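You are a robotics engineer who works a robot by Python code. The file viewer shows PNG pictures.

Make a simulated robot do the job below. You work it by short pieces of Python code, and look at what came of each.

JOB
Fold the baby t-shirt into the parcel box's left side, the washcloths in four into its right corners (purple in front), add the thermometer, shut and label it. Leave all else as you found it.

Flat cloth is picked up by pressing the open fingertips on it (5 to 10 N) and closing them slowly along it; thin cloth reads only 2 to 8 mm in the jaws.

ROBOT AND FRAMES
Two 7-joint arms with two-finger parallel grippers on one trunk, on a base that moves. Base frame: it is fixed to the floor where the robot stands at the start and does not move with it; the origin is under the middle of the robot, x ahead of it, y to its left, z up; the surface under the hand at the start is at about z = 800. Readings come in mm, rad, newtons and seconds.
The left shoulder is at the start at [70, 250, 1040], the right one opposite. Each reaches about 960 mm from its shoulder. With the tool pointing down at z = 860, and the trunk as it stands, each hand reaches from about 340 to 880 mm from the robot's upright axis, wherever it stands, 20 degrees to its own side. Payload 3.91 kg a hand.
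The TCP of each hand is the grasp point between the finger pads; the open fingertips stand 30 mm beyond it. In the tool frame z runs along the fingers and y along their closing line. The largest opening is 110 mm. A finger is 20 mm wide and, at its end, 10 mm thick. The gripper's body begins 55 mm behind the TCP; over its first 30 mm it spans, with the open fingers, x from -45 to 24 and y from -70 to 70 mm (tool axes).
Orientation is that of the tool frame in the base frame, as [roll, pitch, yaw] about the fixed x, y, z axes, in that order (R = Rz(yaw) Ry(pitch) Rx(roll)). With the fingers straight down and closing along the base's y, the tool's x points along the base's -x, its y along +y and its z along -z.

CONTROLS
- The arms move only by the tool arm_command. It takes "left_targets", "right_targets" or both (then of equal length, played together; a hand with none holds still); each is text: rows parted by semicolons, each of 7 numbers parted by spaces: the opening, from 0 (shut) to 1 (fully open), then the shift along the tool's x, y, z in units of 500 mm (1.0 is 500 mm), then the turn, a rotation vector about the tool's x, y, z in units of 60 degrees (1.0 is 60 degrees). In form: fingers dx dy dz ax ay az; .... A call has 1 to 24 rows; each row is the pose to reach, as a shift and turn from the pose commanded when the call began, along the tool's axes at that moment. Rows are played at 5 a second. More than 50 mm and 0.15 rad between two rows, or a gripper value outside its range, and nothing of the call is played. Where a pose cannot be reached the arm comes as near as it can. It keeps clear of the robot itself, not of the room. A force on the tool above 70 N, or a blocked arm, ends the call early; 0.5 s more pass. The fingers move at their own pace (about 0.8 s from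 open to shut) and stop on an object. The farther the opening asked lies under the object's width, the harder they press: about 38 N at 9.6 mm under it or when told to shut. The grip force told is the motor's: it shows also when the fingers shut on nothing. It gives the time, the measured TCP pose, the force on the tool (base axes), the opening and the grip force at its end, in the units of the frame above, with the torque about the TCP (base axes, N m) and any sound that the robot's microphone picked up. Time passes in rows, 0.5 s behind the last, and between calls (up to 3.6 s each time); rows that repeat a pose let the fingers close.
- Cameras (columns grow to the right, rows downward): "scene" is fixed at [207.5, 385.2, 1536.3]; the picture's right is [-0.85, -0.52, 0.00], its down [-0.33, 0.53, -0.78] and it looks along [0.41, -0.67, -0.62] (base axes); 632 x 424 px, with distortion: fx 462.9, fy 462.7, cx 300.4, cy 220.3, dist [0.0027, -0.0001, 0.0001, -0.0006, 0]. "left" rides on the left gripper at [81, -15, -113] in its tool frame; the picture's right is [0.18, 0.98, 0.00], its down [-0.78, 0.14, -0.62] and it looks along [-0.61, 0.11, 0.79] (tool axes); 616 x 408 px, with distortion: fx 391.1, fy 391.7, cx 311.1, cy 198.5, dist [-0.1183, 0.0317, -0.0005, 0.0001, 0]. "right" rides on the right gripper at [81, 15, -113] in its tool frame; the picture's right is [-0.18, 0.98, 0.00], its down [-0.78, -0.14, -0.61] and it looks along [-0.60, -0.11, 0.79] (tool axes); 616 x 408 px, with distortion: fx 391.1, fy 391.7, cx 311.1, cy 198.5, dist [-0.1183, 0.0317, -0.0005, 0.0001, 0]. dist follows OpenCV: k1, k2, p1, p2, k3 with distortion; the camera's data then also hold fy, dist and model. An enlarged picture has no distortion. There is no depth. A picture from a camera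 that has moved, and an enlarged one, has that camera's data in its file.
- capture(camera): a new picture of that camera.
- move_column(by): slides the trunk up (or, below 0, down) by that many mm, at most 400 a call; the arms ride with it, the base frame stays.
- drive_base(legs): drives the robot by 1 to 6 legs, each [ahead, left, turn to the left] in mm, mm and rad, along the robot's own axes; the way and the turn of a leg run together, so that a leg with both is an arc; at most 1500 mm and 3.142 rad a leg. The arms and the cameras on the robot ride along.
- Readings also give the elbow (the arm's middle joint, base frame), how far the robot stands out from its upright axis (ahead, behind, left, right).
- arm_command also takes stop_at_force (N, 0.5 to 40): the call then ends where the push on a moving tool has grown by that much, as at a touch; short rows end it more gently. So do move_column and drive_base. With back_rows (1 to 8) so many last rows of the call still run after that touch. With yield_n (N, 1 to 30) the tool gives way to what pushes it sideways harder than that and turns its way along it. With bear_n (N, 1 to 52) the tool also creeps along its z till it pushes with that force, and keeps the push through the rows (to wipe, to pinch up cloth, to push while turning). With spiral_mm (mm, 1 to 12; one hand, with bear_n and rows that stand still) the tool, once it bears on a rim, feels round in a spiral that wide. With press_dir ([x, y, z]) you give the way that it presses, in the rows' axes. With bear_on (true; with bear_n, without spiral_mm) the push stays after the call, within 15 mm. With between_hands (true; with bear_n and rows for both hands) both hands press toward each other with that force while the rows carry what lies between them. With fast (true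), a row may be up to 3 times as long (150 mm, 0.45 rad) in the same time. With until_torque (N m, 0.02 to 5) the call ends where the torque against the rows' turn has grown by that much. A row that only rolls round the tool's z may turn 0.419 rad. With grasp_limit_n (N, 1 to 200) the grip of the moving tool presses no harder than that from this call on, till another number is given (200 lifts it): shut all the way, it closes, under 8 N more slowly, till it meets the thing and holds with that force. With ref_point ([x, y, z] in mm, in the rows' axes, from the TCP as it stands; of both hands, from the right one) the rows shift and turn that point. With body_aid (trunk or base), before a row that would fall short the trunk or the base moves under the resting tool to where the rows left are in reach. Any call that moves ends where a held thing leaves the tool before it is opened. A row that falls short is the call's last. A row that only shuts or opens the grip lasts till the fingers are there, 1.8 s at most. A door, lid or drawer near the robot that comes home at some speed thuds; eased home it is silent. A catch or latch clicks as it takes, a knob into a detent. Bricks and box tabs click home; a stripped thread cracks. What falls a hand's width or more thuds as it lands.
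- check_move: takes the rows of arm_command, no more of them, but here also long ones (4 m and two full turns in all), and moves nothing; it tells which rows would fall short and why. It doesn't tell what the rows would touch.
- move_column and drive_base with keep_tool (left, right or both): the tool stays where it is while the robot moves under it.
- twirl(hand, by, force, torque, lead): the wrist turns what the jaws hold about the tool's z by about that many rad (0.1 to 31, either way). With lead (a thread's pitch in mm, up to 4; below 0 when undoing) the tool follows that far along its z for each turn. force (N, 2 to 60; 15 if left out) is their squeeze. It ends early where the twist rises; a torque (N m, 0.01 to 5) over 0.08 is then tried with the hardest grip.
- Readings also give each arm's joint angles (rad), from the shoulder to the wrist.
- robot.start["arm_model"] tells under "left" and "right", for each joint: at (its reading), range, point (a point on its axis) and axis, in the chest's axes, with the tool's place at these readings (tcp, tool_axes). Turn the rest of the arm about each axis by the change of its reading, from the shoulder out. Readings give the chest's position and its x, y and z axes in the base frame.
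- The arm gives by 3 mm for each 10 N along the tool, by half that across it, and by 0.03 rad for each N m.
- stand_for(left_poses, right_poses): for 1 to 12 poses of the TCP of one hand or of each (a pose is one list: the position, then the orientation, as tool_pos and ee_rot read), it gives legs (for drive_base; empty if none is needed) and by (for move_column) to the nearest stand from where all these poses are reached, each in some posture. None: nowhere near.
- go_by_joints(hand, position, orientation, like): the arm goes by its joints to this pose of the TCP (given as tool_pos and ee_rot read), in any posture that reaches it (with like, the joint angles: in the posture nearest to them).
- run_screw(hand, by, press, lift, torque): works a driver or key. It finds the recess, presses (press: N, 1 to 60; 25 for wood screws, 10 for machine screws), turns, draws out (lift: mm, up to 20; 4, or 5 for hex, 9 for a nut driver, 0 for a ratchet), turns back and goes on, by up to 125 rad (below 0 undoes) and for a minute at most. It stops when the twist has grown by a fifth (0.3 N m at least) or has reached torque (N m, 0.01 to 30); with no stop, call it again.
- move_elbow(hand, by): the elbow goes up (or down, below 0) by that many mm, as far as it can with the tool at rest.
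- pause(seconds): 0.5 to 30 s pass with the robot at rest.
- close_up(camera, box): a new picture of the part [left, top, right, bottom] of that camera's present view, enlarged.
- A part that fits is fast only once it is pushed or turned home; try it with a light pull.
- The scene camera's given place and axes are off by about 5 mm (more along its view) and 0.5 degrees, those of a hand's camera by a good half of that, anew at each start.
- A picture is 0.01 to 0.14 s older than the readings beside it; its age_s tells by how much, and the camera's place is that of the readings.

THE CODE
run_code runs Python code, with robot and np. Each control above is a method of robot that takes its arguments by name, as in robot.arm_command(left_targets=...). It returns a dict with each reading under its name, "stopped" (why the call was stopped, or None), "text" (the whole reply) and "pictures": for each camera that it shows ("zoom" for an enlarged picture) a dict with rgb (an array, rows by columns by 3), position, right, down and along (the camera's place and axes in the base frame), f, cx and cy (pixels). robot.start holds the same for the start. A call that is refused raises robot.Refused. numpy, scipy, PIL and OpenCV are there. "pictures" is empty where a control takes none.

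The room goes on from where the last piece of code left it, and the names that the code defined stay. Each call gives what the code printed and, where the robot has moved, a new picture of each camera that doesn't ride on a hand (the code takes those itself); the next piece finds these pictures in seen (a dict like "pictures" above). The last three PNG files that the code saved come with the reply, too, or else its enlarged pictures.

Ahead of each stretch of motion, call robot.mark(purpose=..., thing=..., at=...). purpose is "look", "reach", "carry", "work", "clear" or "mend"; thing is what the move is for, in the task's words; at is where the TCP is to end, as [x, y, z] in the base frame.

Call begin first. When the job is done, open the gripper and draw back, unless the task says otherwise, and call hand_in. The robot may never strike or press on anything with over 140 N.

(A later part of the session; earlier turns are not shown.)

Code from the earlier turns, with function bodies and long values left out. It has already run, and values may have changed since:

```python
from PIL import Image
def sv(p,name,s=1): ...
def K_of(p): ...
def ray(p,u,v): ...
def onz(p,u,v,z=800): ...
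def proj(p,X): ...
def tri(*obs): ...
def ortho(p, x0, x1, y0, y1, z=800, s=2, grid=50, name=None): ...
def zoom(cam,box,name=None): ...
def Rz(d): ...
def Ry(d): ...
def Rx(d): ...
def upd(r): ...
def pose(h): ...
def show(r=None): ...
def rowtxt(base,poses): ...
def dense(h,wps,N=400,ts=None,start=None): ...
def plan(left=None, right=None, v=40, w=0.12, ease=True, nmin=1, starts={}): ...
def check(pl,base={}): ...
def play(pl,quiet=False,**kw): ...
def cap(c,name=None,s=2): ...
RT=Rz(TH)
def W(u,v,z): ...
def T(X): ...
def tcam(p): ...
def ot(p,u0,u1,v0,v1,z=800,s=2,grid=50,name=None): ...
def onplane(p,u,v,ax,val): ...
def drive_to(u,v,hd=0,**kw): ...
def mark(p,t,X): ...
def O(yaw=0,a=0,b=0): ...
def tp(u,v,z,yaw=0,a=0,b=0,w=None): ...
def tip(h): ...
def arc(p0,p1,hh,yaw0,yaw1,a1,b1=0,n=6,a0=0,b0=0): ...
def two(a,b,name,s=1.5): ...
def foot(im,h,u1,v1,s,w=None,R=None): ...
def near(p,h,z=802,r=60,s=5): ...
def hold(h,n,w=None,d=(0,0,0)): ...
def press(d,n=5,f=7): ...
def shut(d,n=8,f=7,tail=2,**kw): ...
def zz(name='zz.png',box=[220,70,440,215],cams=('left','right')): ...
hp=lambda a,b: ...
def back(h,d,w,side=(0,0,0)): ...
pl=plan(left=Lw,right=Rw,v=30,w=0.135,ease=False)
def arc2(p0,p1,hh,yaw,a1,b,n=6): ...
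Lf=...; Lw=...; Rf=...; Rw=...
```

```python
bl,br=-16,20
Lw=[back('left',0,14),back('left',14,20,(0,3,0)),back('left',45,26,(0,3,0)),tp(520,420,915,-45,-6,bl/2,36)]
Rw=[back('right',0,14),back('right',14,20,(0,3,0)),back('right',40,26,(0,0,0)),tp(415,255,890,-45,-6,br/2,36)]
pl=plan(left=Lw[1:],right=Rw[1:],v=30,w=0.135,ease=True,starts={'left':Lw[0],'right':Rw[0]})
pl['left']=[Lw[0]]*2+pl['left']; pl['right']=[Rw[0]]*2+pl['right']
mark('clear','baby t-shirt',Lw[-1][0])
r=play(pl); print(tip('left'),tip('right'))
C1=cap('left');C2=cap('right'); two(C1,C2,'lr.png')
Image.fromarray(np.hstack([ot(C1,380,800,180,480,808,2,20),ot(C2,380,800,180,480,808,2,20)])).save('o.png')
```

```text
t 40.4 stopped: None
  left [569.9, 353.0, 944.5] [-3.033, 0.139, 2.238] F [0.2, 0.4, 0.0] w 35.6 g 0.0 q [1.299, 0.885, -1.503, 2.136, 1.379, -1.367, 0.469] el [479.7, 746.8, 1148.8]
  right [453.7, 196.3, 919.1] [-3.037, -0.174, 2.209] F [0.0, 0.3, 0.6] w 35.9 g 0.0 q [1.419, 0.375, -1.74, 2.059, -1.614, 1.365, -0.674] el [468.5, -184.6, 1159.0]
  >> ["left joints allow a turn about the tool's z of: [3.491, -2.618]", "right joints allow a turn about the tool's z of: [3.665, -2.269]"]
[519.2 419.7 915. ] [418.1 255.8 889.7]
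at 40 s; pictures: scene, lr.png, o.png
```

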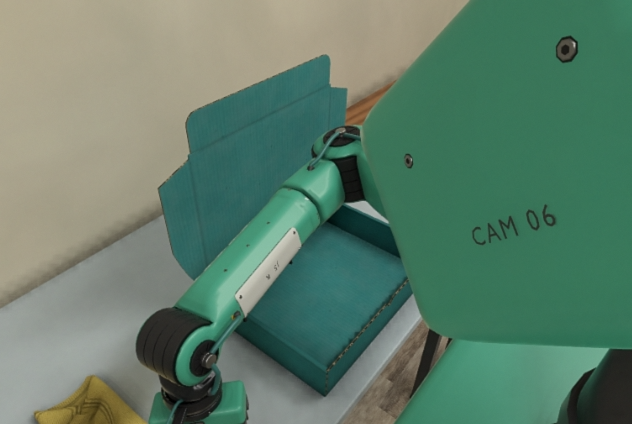

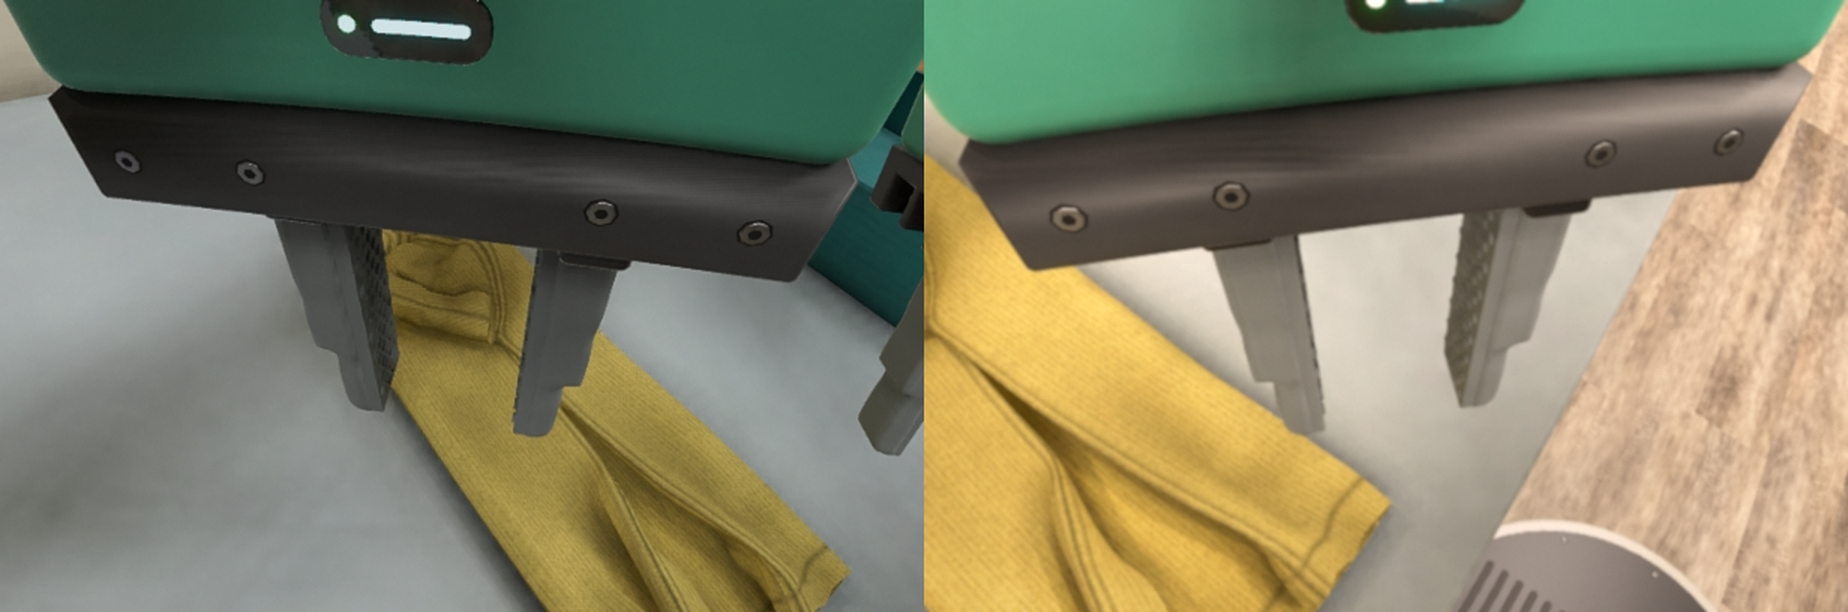

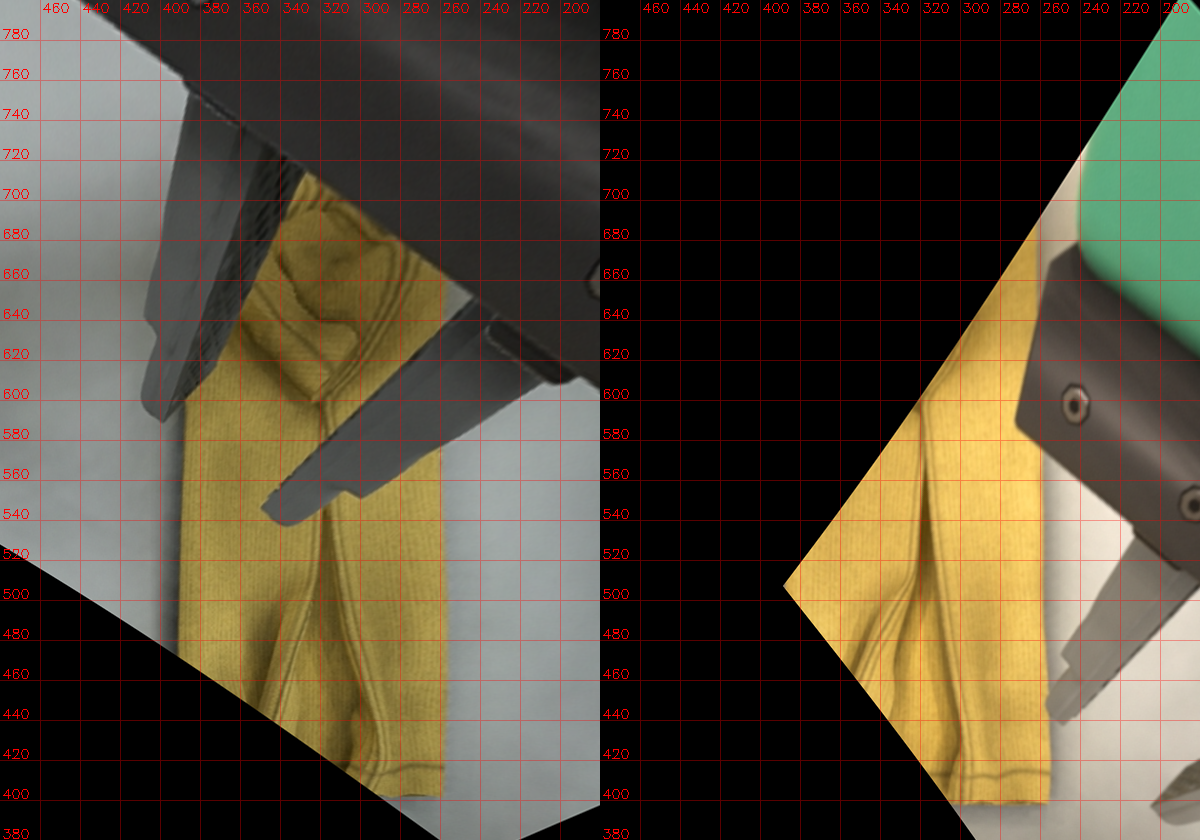

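```python
Lw=[tp(440,385,865,-82,0,bl,36),tp(426,365,834,-90,0,bl,36)]; Rw=[tp(422,272,858,-82,0,br,36),tp(426,281,828,-90,0,br,36)]
pl=plan(left=Lw,right=Rw,v=30,w=0.13); check(pl)
mark('reach','baby t-shirt (hem corners)',Lw[-1][0])
r=play(pl); print(tip('left'),tip('right'))
C1=cap('left');C2=cap('right'); two(C1,C2,'lr.png')
Image.fromarray(np.hstack([near(C1,'left',812),near(C2,'right',808)])).save('n.png')
```

```text
8 rows; check: every row is in reach
t 42.4 stopped: None
  left [472.7, 312.5, 862.3] [3.136, 0.275, 1.435] F [0.3, 0.6, 0.0] w 35.6 g 0.1 q [1.152, 0.829, -1.674, 2.269, 1.103, -1.171, -0.089] el [477.0, 731.1, 1100.9]
  right [459.0, 211.0, 856.0] [-3.135, -0.353, 1.438] F [-0.2, -0.5, -0.5] w 35.9 g 0.0 q [1.192, 0.485, -1.735, 2.126, -2.079, 1.121, 0.127] el [421.7, -221.7, 1085.1]
  >> ["left joints allow a turn about the tool's z of: [3.316, -3.665]", "right joints allow a turn about the tool's z of: [3.84, -4.014]"]
[427.6 363.8 833.4] [427.1 279.9 827.9]
at 42 s; pictures: scene, lr.png, n.png
```

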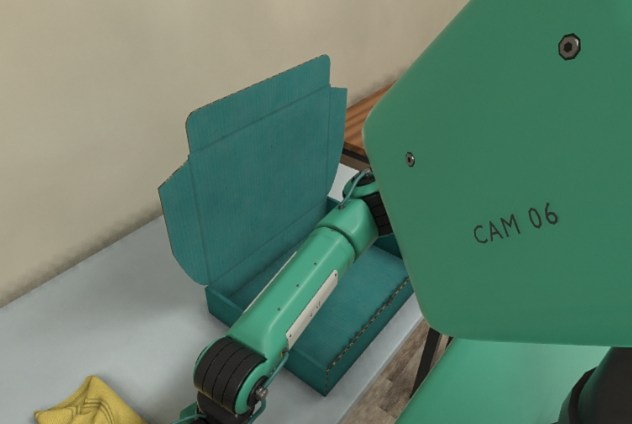

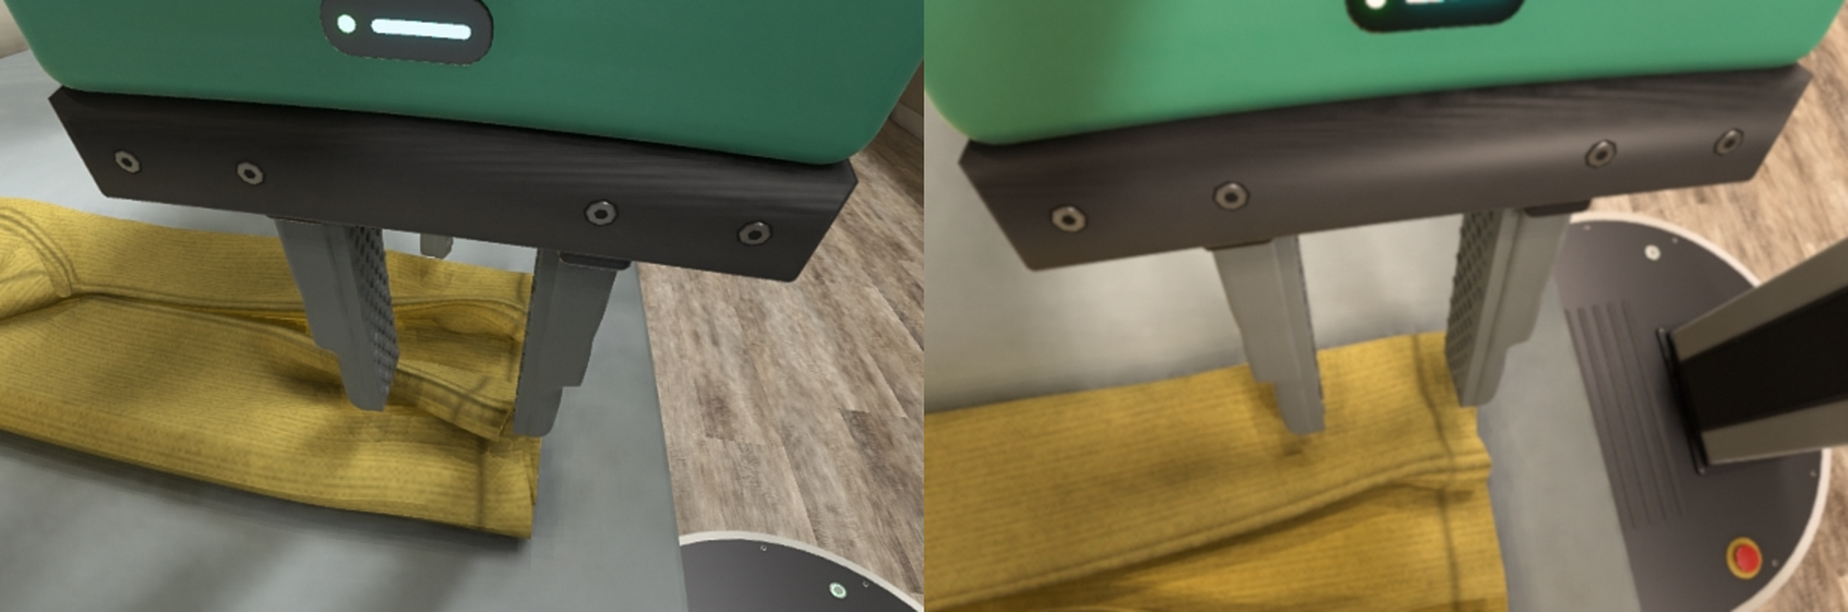

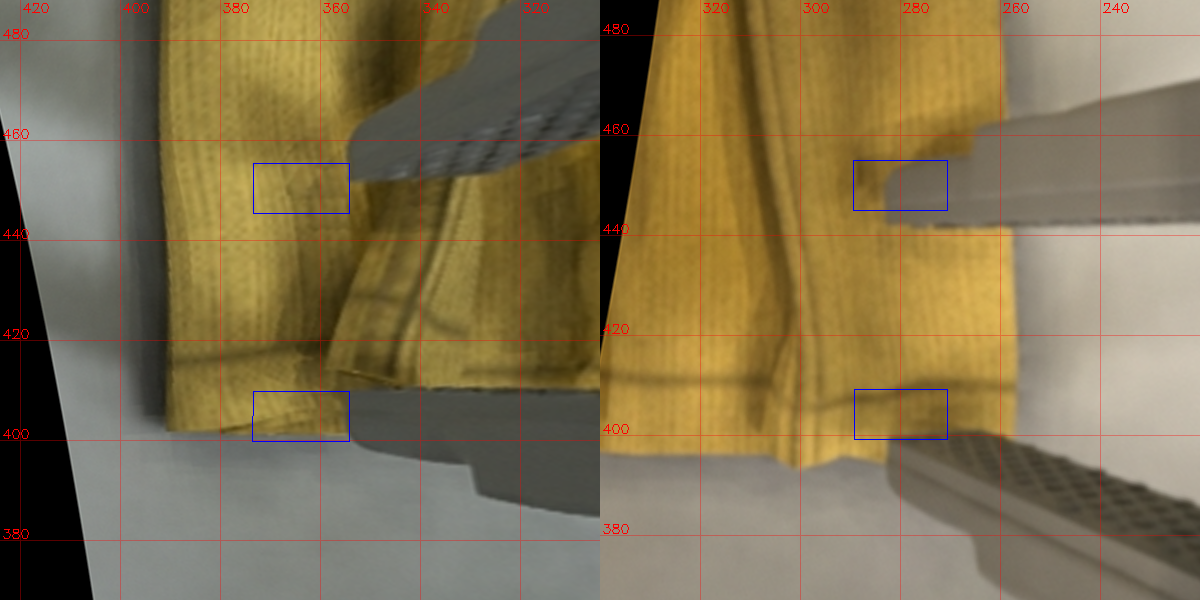

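```python
r=press({'left':[2,2,-22],'right':[0,0,-17]},n=5,f=8)
r=shut({'left':[12,0],'right':[12,0]},n=8,f=8)
C1=cap('left');C2=cap('right'); two(C1,C2,'lr.png'); zz()
```

```text
t 44.0 stopped: None
  left [474.5, 313.1, 835.8] [3.139, 0.275, 1.436] F [-1.2, 1.1, 8.3] w 35.6 g 0.0 q [1.107, 0.819, -1.693, 2.222, 1.054, -1.134, -0.106] el [473.5, 726.5, 1088.1]
  right [457.3, 212.1, 835.3] [-3.137, -0.352, 1.435] F [0.9, 0.0, 8.1] w 35.8 g 0.1 q [1.155, 0.478, -1.751, 2.093, -2.121, 1.096, 0.122] el [420.9, -216.8, 1068.5]
  >> ["left joints allow a turn about the tool's z of: [3.316, -3.84]", "right joints allow a turn about the tool's z of: [3.84, -4.014]"]
[array([429.2, 364.7, 806.9]), array([425.3, 280.8, 807.1])]
t 46.2 stopped: None
  left [485.7, 309.6, 834.0] [-3.138, 0.276, 1.434] F [-2.3, 0.4, 8.4] w 5.1 g 4.6 q [1.115, 0.808, -1.686, 2.189, 1.091, -1.131, -0.141] el [473.6, 727.2, 1089.2]
  right [468.9, 211.7, 835.7] [-3.137, -0.354, 1.438] F [-1.5, -0.9, 7.1] w 5.4 g 4.3 q [1.162, 0.476, -1.744, 2.063, -2.091, 1.087, 0.084] el [419.1, -218.2, 1072.2]
  >> ["left joints allow a turn about the tool's z of: [3.316, -3.84]", "right joints allow a turn about the tool's z of: [3.84, -3.84]"]
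[array([440.6, 362.6, 805.1]), array([436.8, 281.9, 807.6])]
at 46 s; pictures: scene, lr.png, zz.png
```

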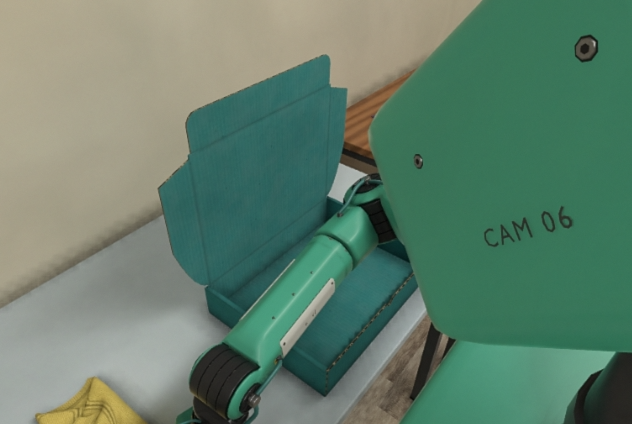

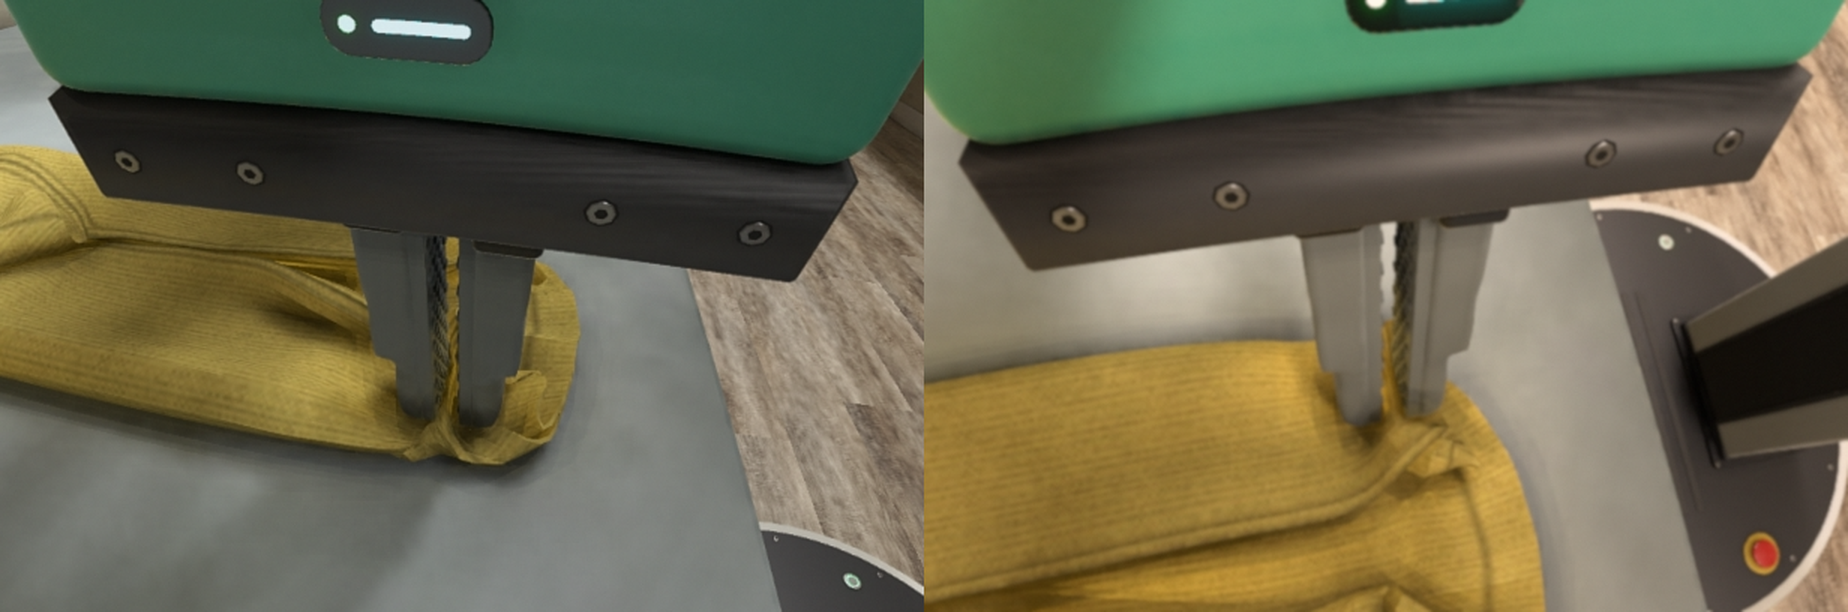

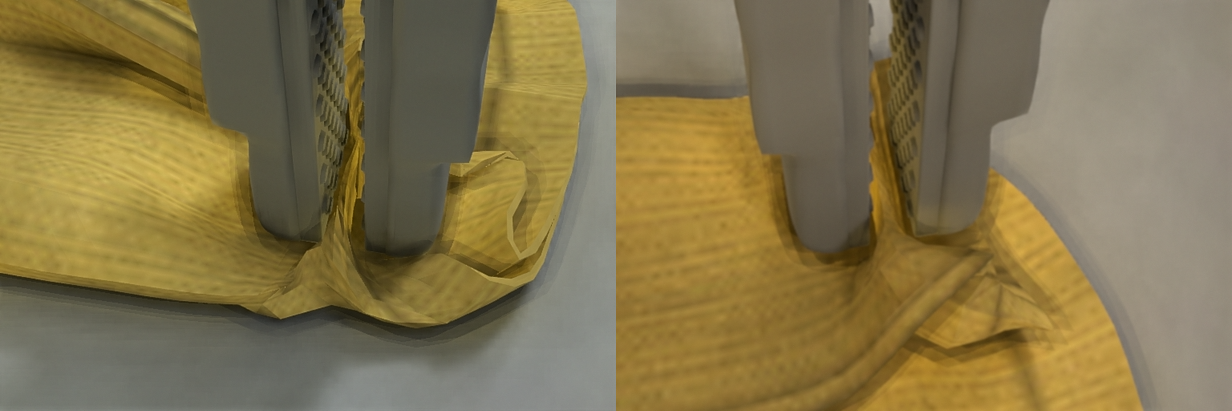

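```python
tl,tr=tip('left'),tip('right')
Lf=arc([*tl],[694,362,838],108,-90,-90,-14,bl,8,0,bl); Rf=arc([*tr],[692,278,838],108,-90,-90,-14,br,8,0,br)
pl=plan(left=Lf[:3],right=Rf[:3],v=22,w=0.1)
mark('work','baby t-shirt (fold hem up to the shoulders)',Lf[-1][0])
r=play(pl); print(tip('left'),tip('right'))
C1=cap('left');C2=cap('right'); two(C1,C2,'lr.png')
```

```text
t 48.9 stopped: None
  left [571.5, 302.7, 942.6] [-3.081, 0.277, 1.46] F [-0.2, 0.0, -0.9] w 5.0 g 4.2 q [1.311, 0.782, -1.522, 2.049, 1.482, -1.286, -0.309] el [504.9, 712.9, 1144.3]
  right [557.2, 197.7, 942.5] [-3.082, -0.342, 1.418] F [-0.1, -0.7, 0.8] w 3.4 g 38.0 q [1.353, 0.476, -1.583, 1.93, -1.698, 1.199, -0.126] el [444.2, -220.2, 1141.0]
  >> ["left joints allow a turn about the tool's z of: [2.618, -3.316]", "right joints allow a turn about the tool's z of: [3.142, -2.793]"]
[525.1 367.  913.8] [524.8 279.4 914.3]
at 49 s; pictures: scene, lr.png
```

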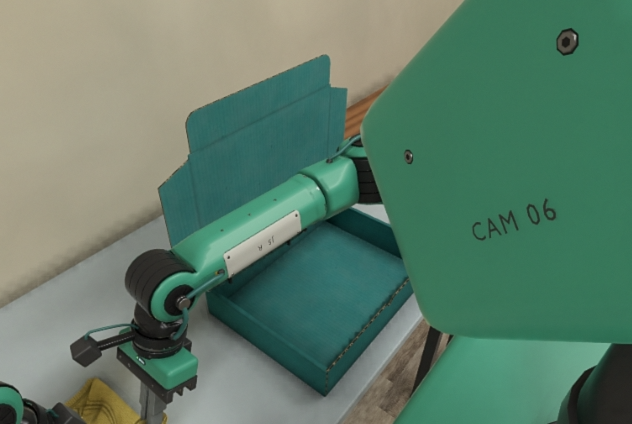

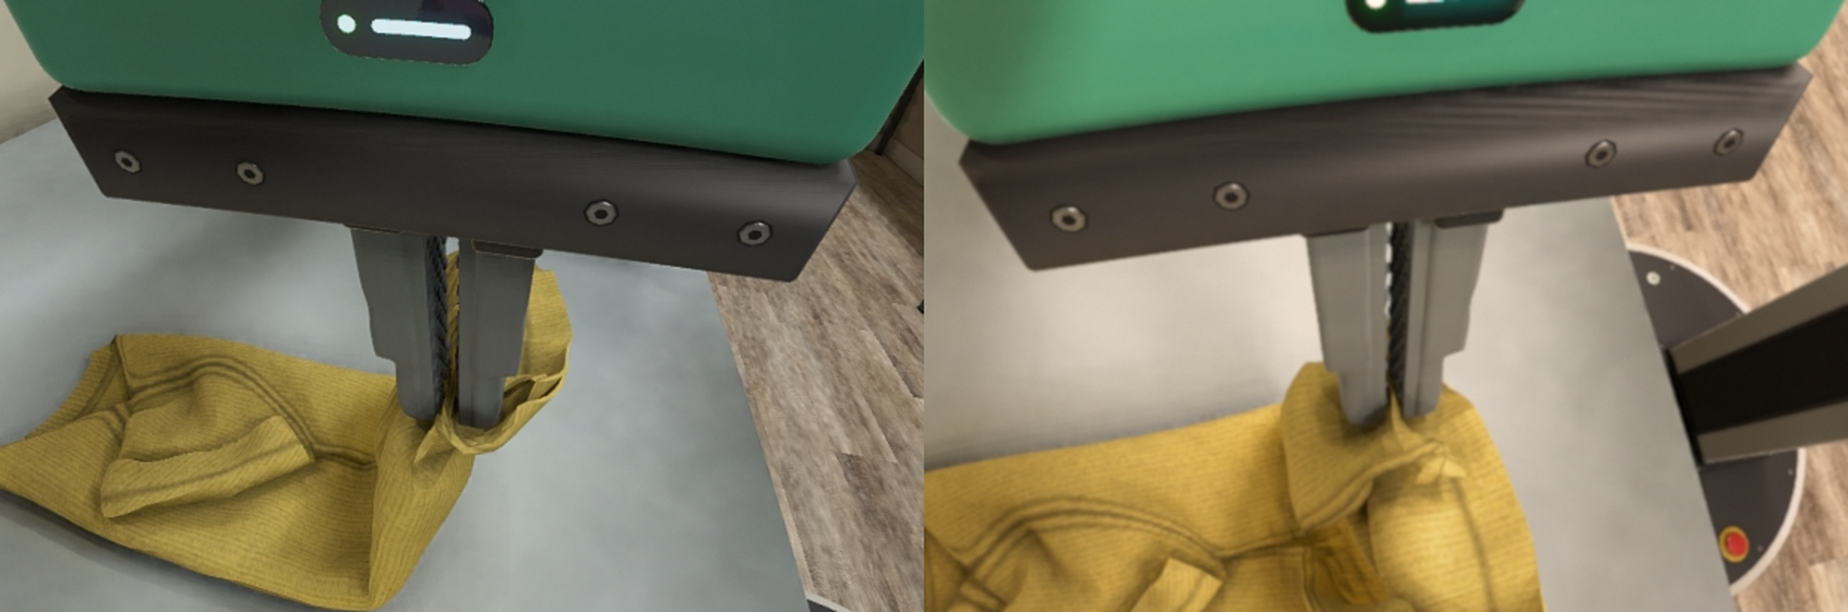

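```python
pl=plan(left=Lf[3:],right=Rf[3:],v=22,w=0.1); check(pl)
r=play(pl); print(tip('left'),tip('right'))
C1=cap('left');C2=cap('right'); two(C1,C2,'lr.png')
Image.fromarray(np.hstack([ot(C1,520,800,200,440,815,2.5,20),ot(C2,520,800,200,440,815,2.5,20)])).save('o.png')
```

```text
12 rows; check: every row is in reach
t 52.1 stopped: None
  left [743.9, 273.0, 866.4] [-2.885, 0.272, 1.513] F [0.0, -0.4, -0.4] w 5.0 g 4.3 q [1.265, 0.454, -1.508, 1.22, 1.709, -1.391, -0.815] el [549.2, 595.6, 1108.0]
  right [725.4, 173.8, 864.3] [-2.877, -0.343, 1.348] F [-0.3, 0.3, 0.6] w 3.3 g 38.0 q [1.26, 0.234, -1.513, 1.108, -1.415, 1.312, -0.73] el [475.3, -126.6, 1101.2]
  >> ["left joints allow a turn about the tool's z of: [2.094, -3.84]", "right joints allow a turn about the tool's z of: [3.84, -2.269]"]
[694.5 360.2 838.4] [689.3 278.1 837. ]
at 52 s; pictures: scene, lr.png, o.png
```

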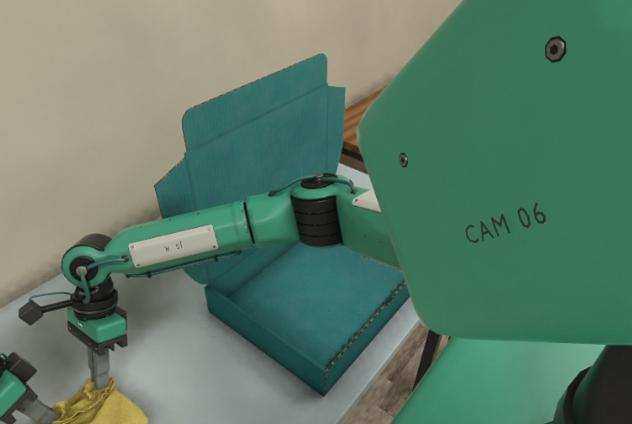

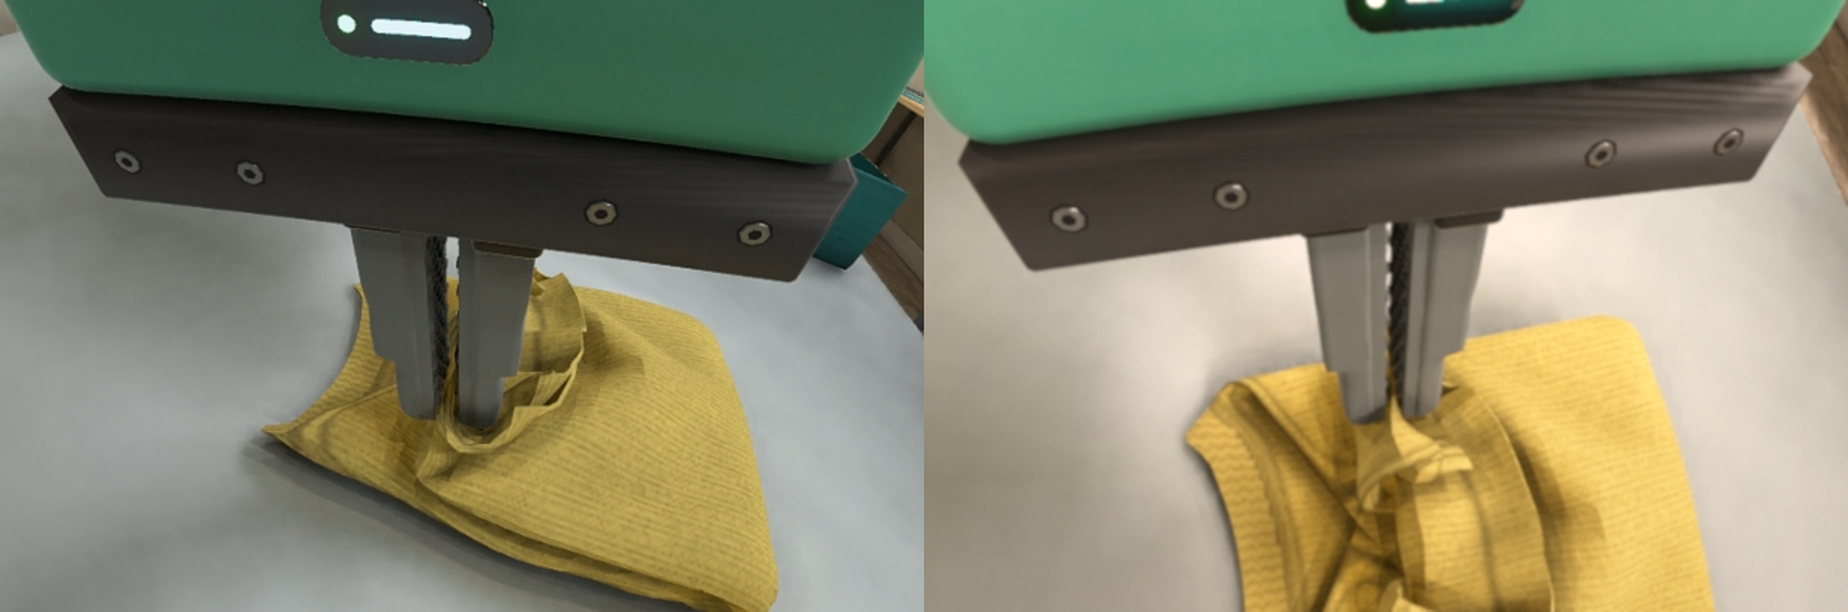

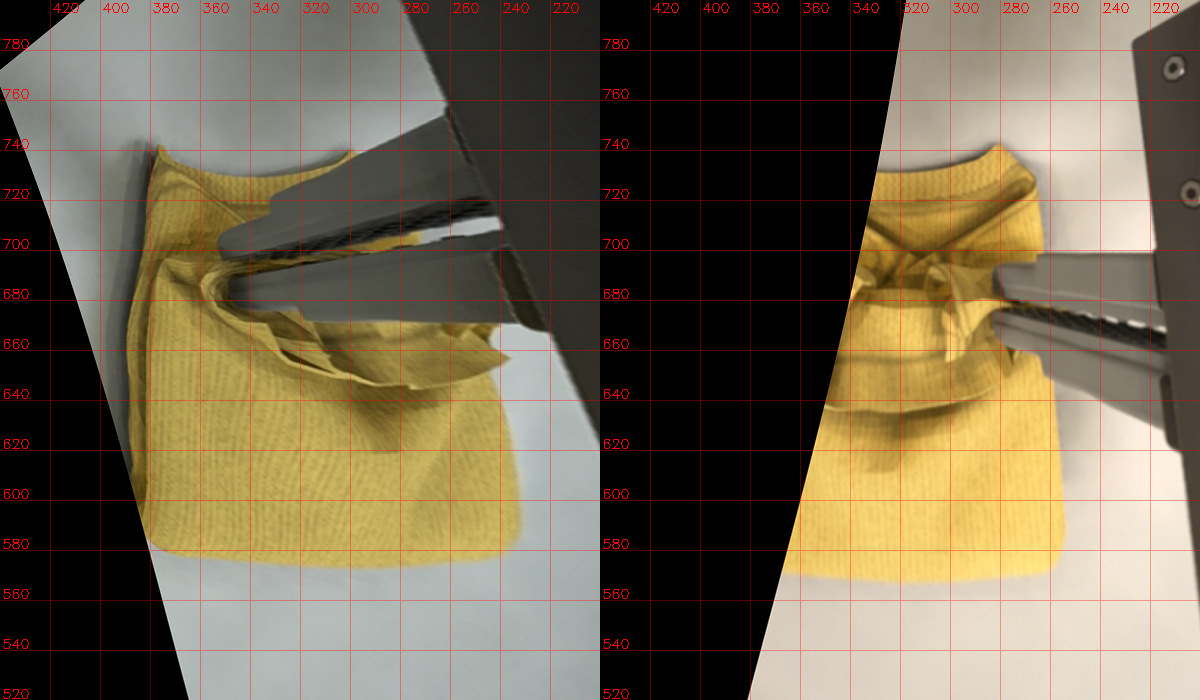

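```python
tl,tr=tip('left'),tip('right')
L0=back('left',0,16);R0=back('right',0,16)
Lw=[tp(tl[0]+2,363,862,-90,-11,bl,24),tp(tl[0]-8,365,895,-90,-6,bl,34),tp(625,364,890,-90,2,bl,46),tp(590,362,848,-90,5,bl,48)]
Rw=[tp(tr[0]+1,275,860,-90,-9,br,24),tp(tr[0]-10,273,893,-90,-4,br,34),tp(622,275,890,-90,2,br,46),tp(588,278,848,-90,5,br,48)]
pl=plan(left=Lw,right=Rw,v=28,w=0.12,starts={'left':L0,'right':R0})
pl['left']=[L0]*2+pl['left']; pl['right']=[R0]*2+pl['right']
check(pl)
mark('reach','folded baby t-shirt (at its fold)',Lw[-1][0])
r=play(pl); print(tip('left'),tip('right'))
C1=cap('left');C2=cap('right'); two(C1,C2,'lr.png')
Image.fromarray(np.hstack([near(C1,'left',815,90,3.3),near(C2,'right',815,90,3.3)])).save('n.png')
```

```text
10 rows; check: every row is in reach
t 54.7 stopped: None
  left [629.8, 291.8, 874.8] [3.049, 0.284, 1.408] F [0.5, 0.0, -0.4] w 47.9 g 0.1 q [1.246, 0.723, -1.597, 1.883, 1.286, -1.124, -0.405] el [508.7, 693.4, 1121.0]
  right [615.4, 190.4, 876.0] [3.053, -0.346, 1.465] F [-0.6, 0.2, 1.0] w 48.1 g 0.0 q [1.286, 0.443, -1.648, 1.768, -1.873, 1.072, -0.229] el [445.7, -209.5, 1114.1]
  >> ["left joints allow a turn about the tool's z of: [2.618, -3.491]", "right joints allow a turn about the tool's z of: [4.014, -2.793]"]
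[588.4 363.7 846.1] [587.4 279.9 847.9]
at 55 s; pictures: scene, lr.png, n.png
```

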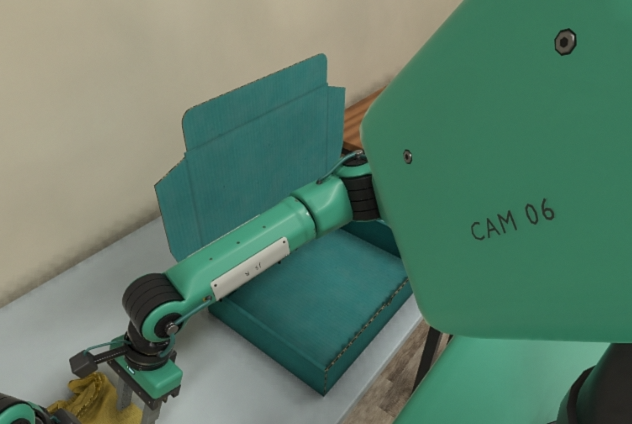

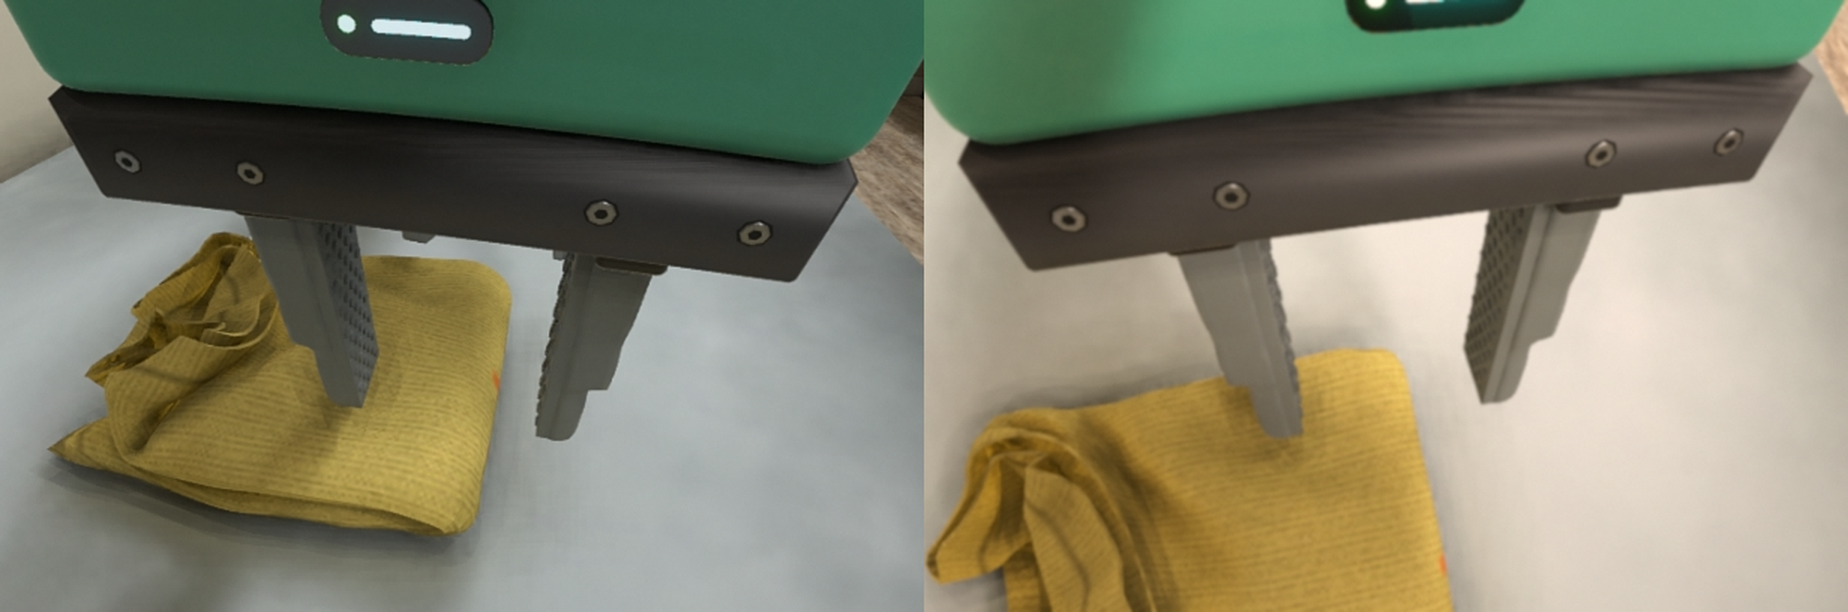

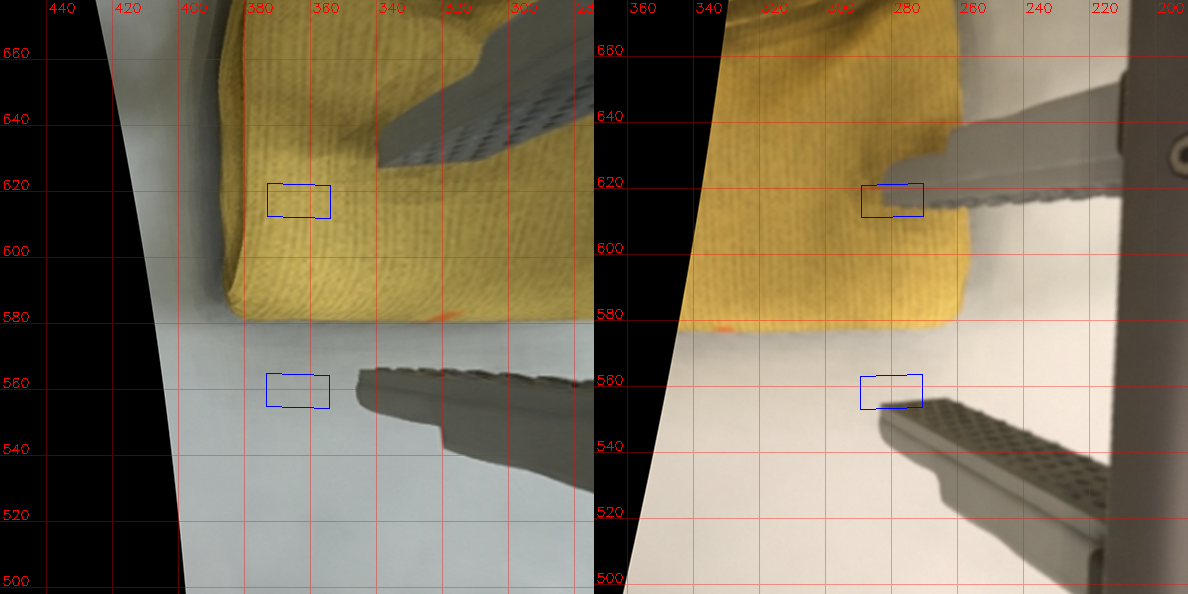

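```python
r=press({'left':[6,-2,-29],'right':[6,2,-31]},n=5,f=8)
r=shut({'left':[15,0],'right':[15,0]},n=9,f=8,tail=3)
C1=cap('left');C2=cap('right'); two(C1,C2,'lr.png'); zz(box=[200,50,470,230])
```

```text
t 56.6 stopped: None
  left [635.6, 284.0, 835.3] [3.04, 0.28, 1.407] F [-0.5, 1.7, 6.8] w 47.9 g 0.0 q [1.19, 0.686, -1.613, 1.81, 1.239, -1.073, -0.429] el [508.4, 683.1, 1098.4]
  right [623.0, 195.3, 837.4] [3.044, -0.346, 1.465] F [-0.4, -1.2, 6.7] w 48.1 g 0.0 q [1.23, 0.412, -1.67, 1.689, -1.918, 1.021, -0.26] el [445.1, -196.6, 1094.2]
  >> ["left joints allow a turn about the tool's z of: [2.618, -4.363]", "right joints allow a turn about the tool's z of: [4.014, -2.793]"]
[array([595.5, 356.8, 806.6]), array([594.5, 285.8, 809.3])]
t 59.3 stopped: None
  left [651.7, 282.4, 837.8] [3.047, 0.278, 1.408] F [-1.7, -0.4, 8.4] w 8.8 g 14.0 q [1.197, 0.667, -1.602, 1.761, 1.269, -1.08, -0.466] el [514.5, 674.1, 1099.5]
  right [638.2, 193.0, 839.4] [3.05, -0.346, 1.469] F [-2.7, 1.6, 8.8] w 7.9 g 30.9 q [1.236, 0.4, -1.66, 1.639, -1.878, 1.021, -0.312] el [444.0, -191.8, 1093.4]
  >> ["left joints allow a turn about the tool's z of: [2.618, -4.363]", "right joints allow a turn about the tool's z of: [4.014, -2.618]"]
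[array([611.5, 357.4, 809.1]), array([609.7, 285.5, 811.3])]
at 59 s; pictures: scene, lr.png, zz.png
```

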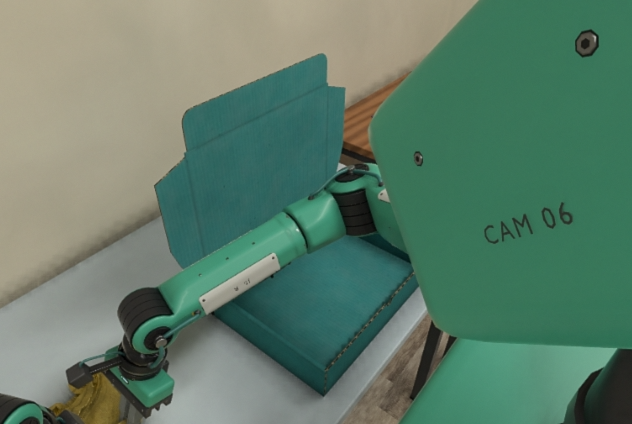

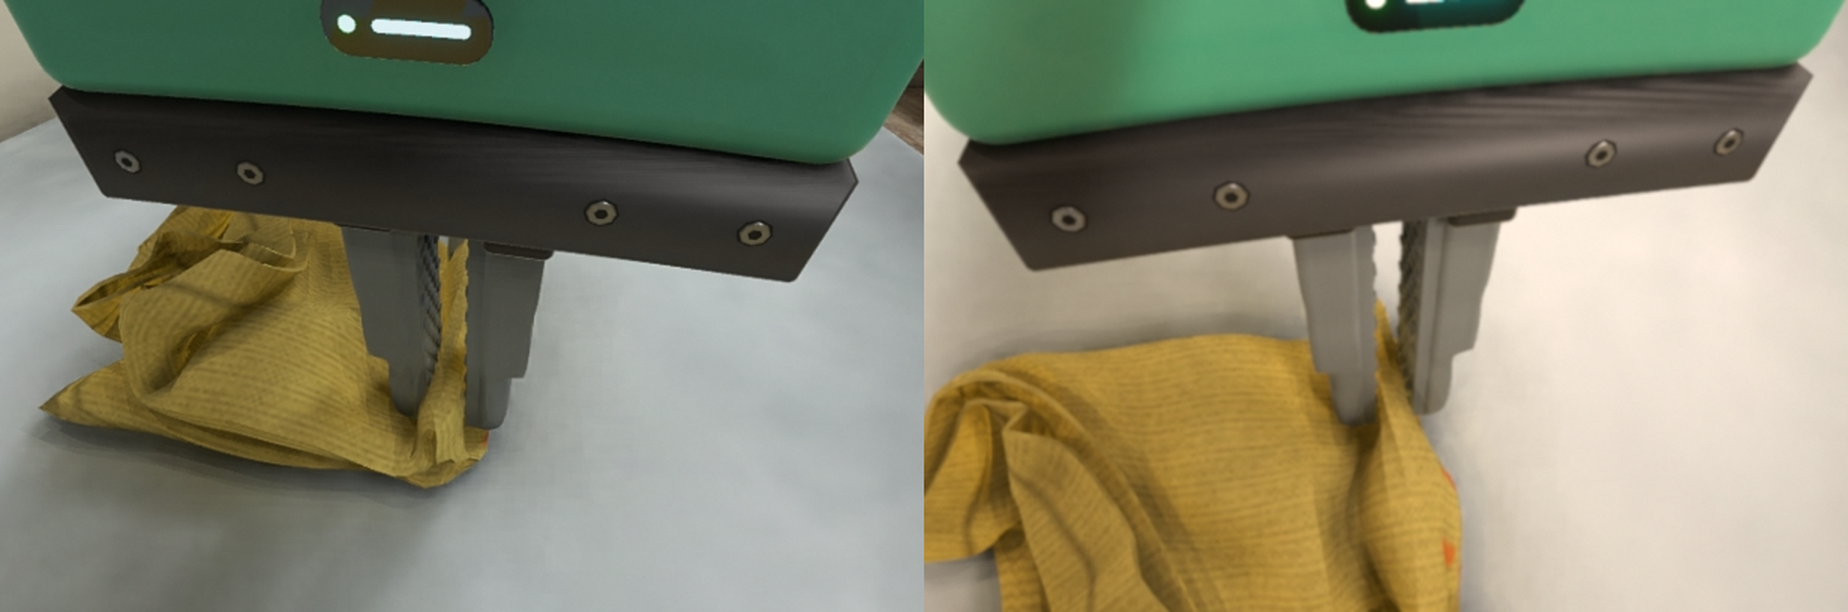

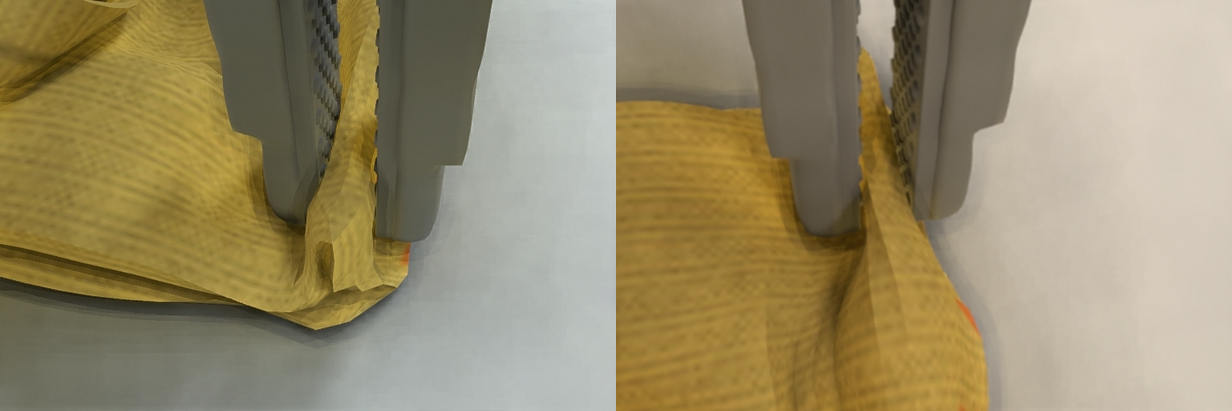

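```python
tl,tr=tip('left'),tip('right')
Lw=[tp(612,359,870,-90,4,bl,0),tp(600,352,975,-90,2,bl,0),tp(580,290,1045,-90,0,bl,0),tp(570,130,1058,-90,0,bl,0),tp(575,-23,1050,-90,0,bl,0)]
Rw=[tp(611,284,871,-90,4,br,0),tp(600,277,975,-90,2,br,0),tp(580,215,1045,-90,0,br,0),tp(570,55,1058,-90,0,br,0),tp(575,-98,1050,-90,0,br,0)]
pl=plan(left=Lw,right=Rw,v=28,w=0.1); check(pl)
```

```text
22 rows; check: every row is in reach
at 59 s; pictures: scene
```

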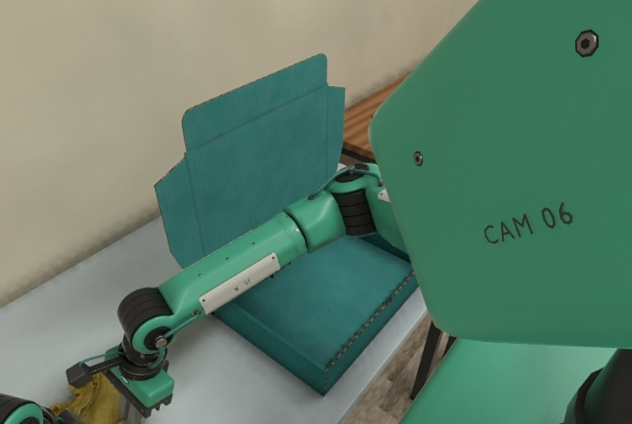

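```python
mark('carry','folded baby t-shirt',Lw[-1][0])
r=play(pl); print(tip('left'),tip('right'))
C1=cap('left');C2=cap('right'); two(C1,C2,'lr.png')
Zs=zoom('scene',[170,100,380,330],'z1.png')
```

```text
t 64.1 stopped: None
  left [567.4, -92.7, 1074.7] [-3.136, 0.281, 1.443] F [-1.3, -1.9, -0.1] w 8.1 g 11.5 q [1.569, -0.213, -1.466, 1.225, 1.571, -1.388, -0.129] el [549.5, 333.2, 1225.6]
  right [554.5, -185.3, 1073.3] [3.138, -0.349, 1.44] F [0.8, 1.8, -0.3] w 7.8 g 30.3 q [1.468, 1.248, -1.363, 1.866, -1.292, 1.48, -0.955] el [209.2, -397.2, 1210.6]
  >> ["left joints allow a turn about the tool's z of: [2.793, -3.142]", "right joints allow a turn about the tool's z of: [4.014, -1.92]"]
[ 574.5  -25.6 1045.9] [ 574.2 -100.5 1045.1]
at 66 s; pictures: scene, lr.png, z1.png
```

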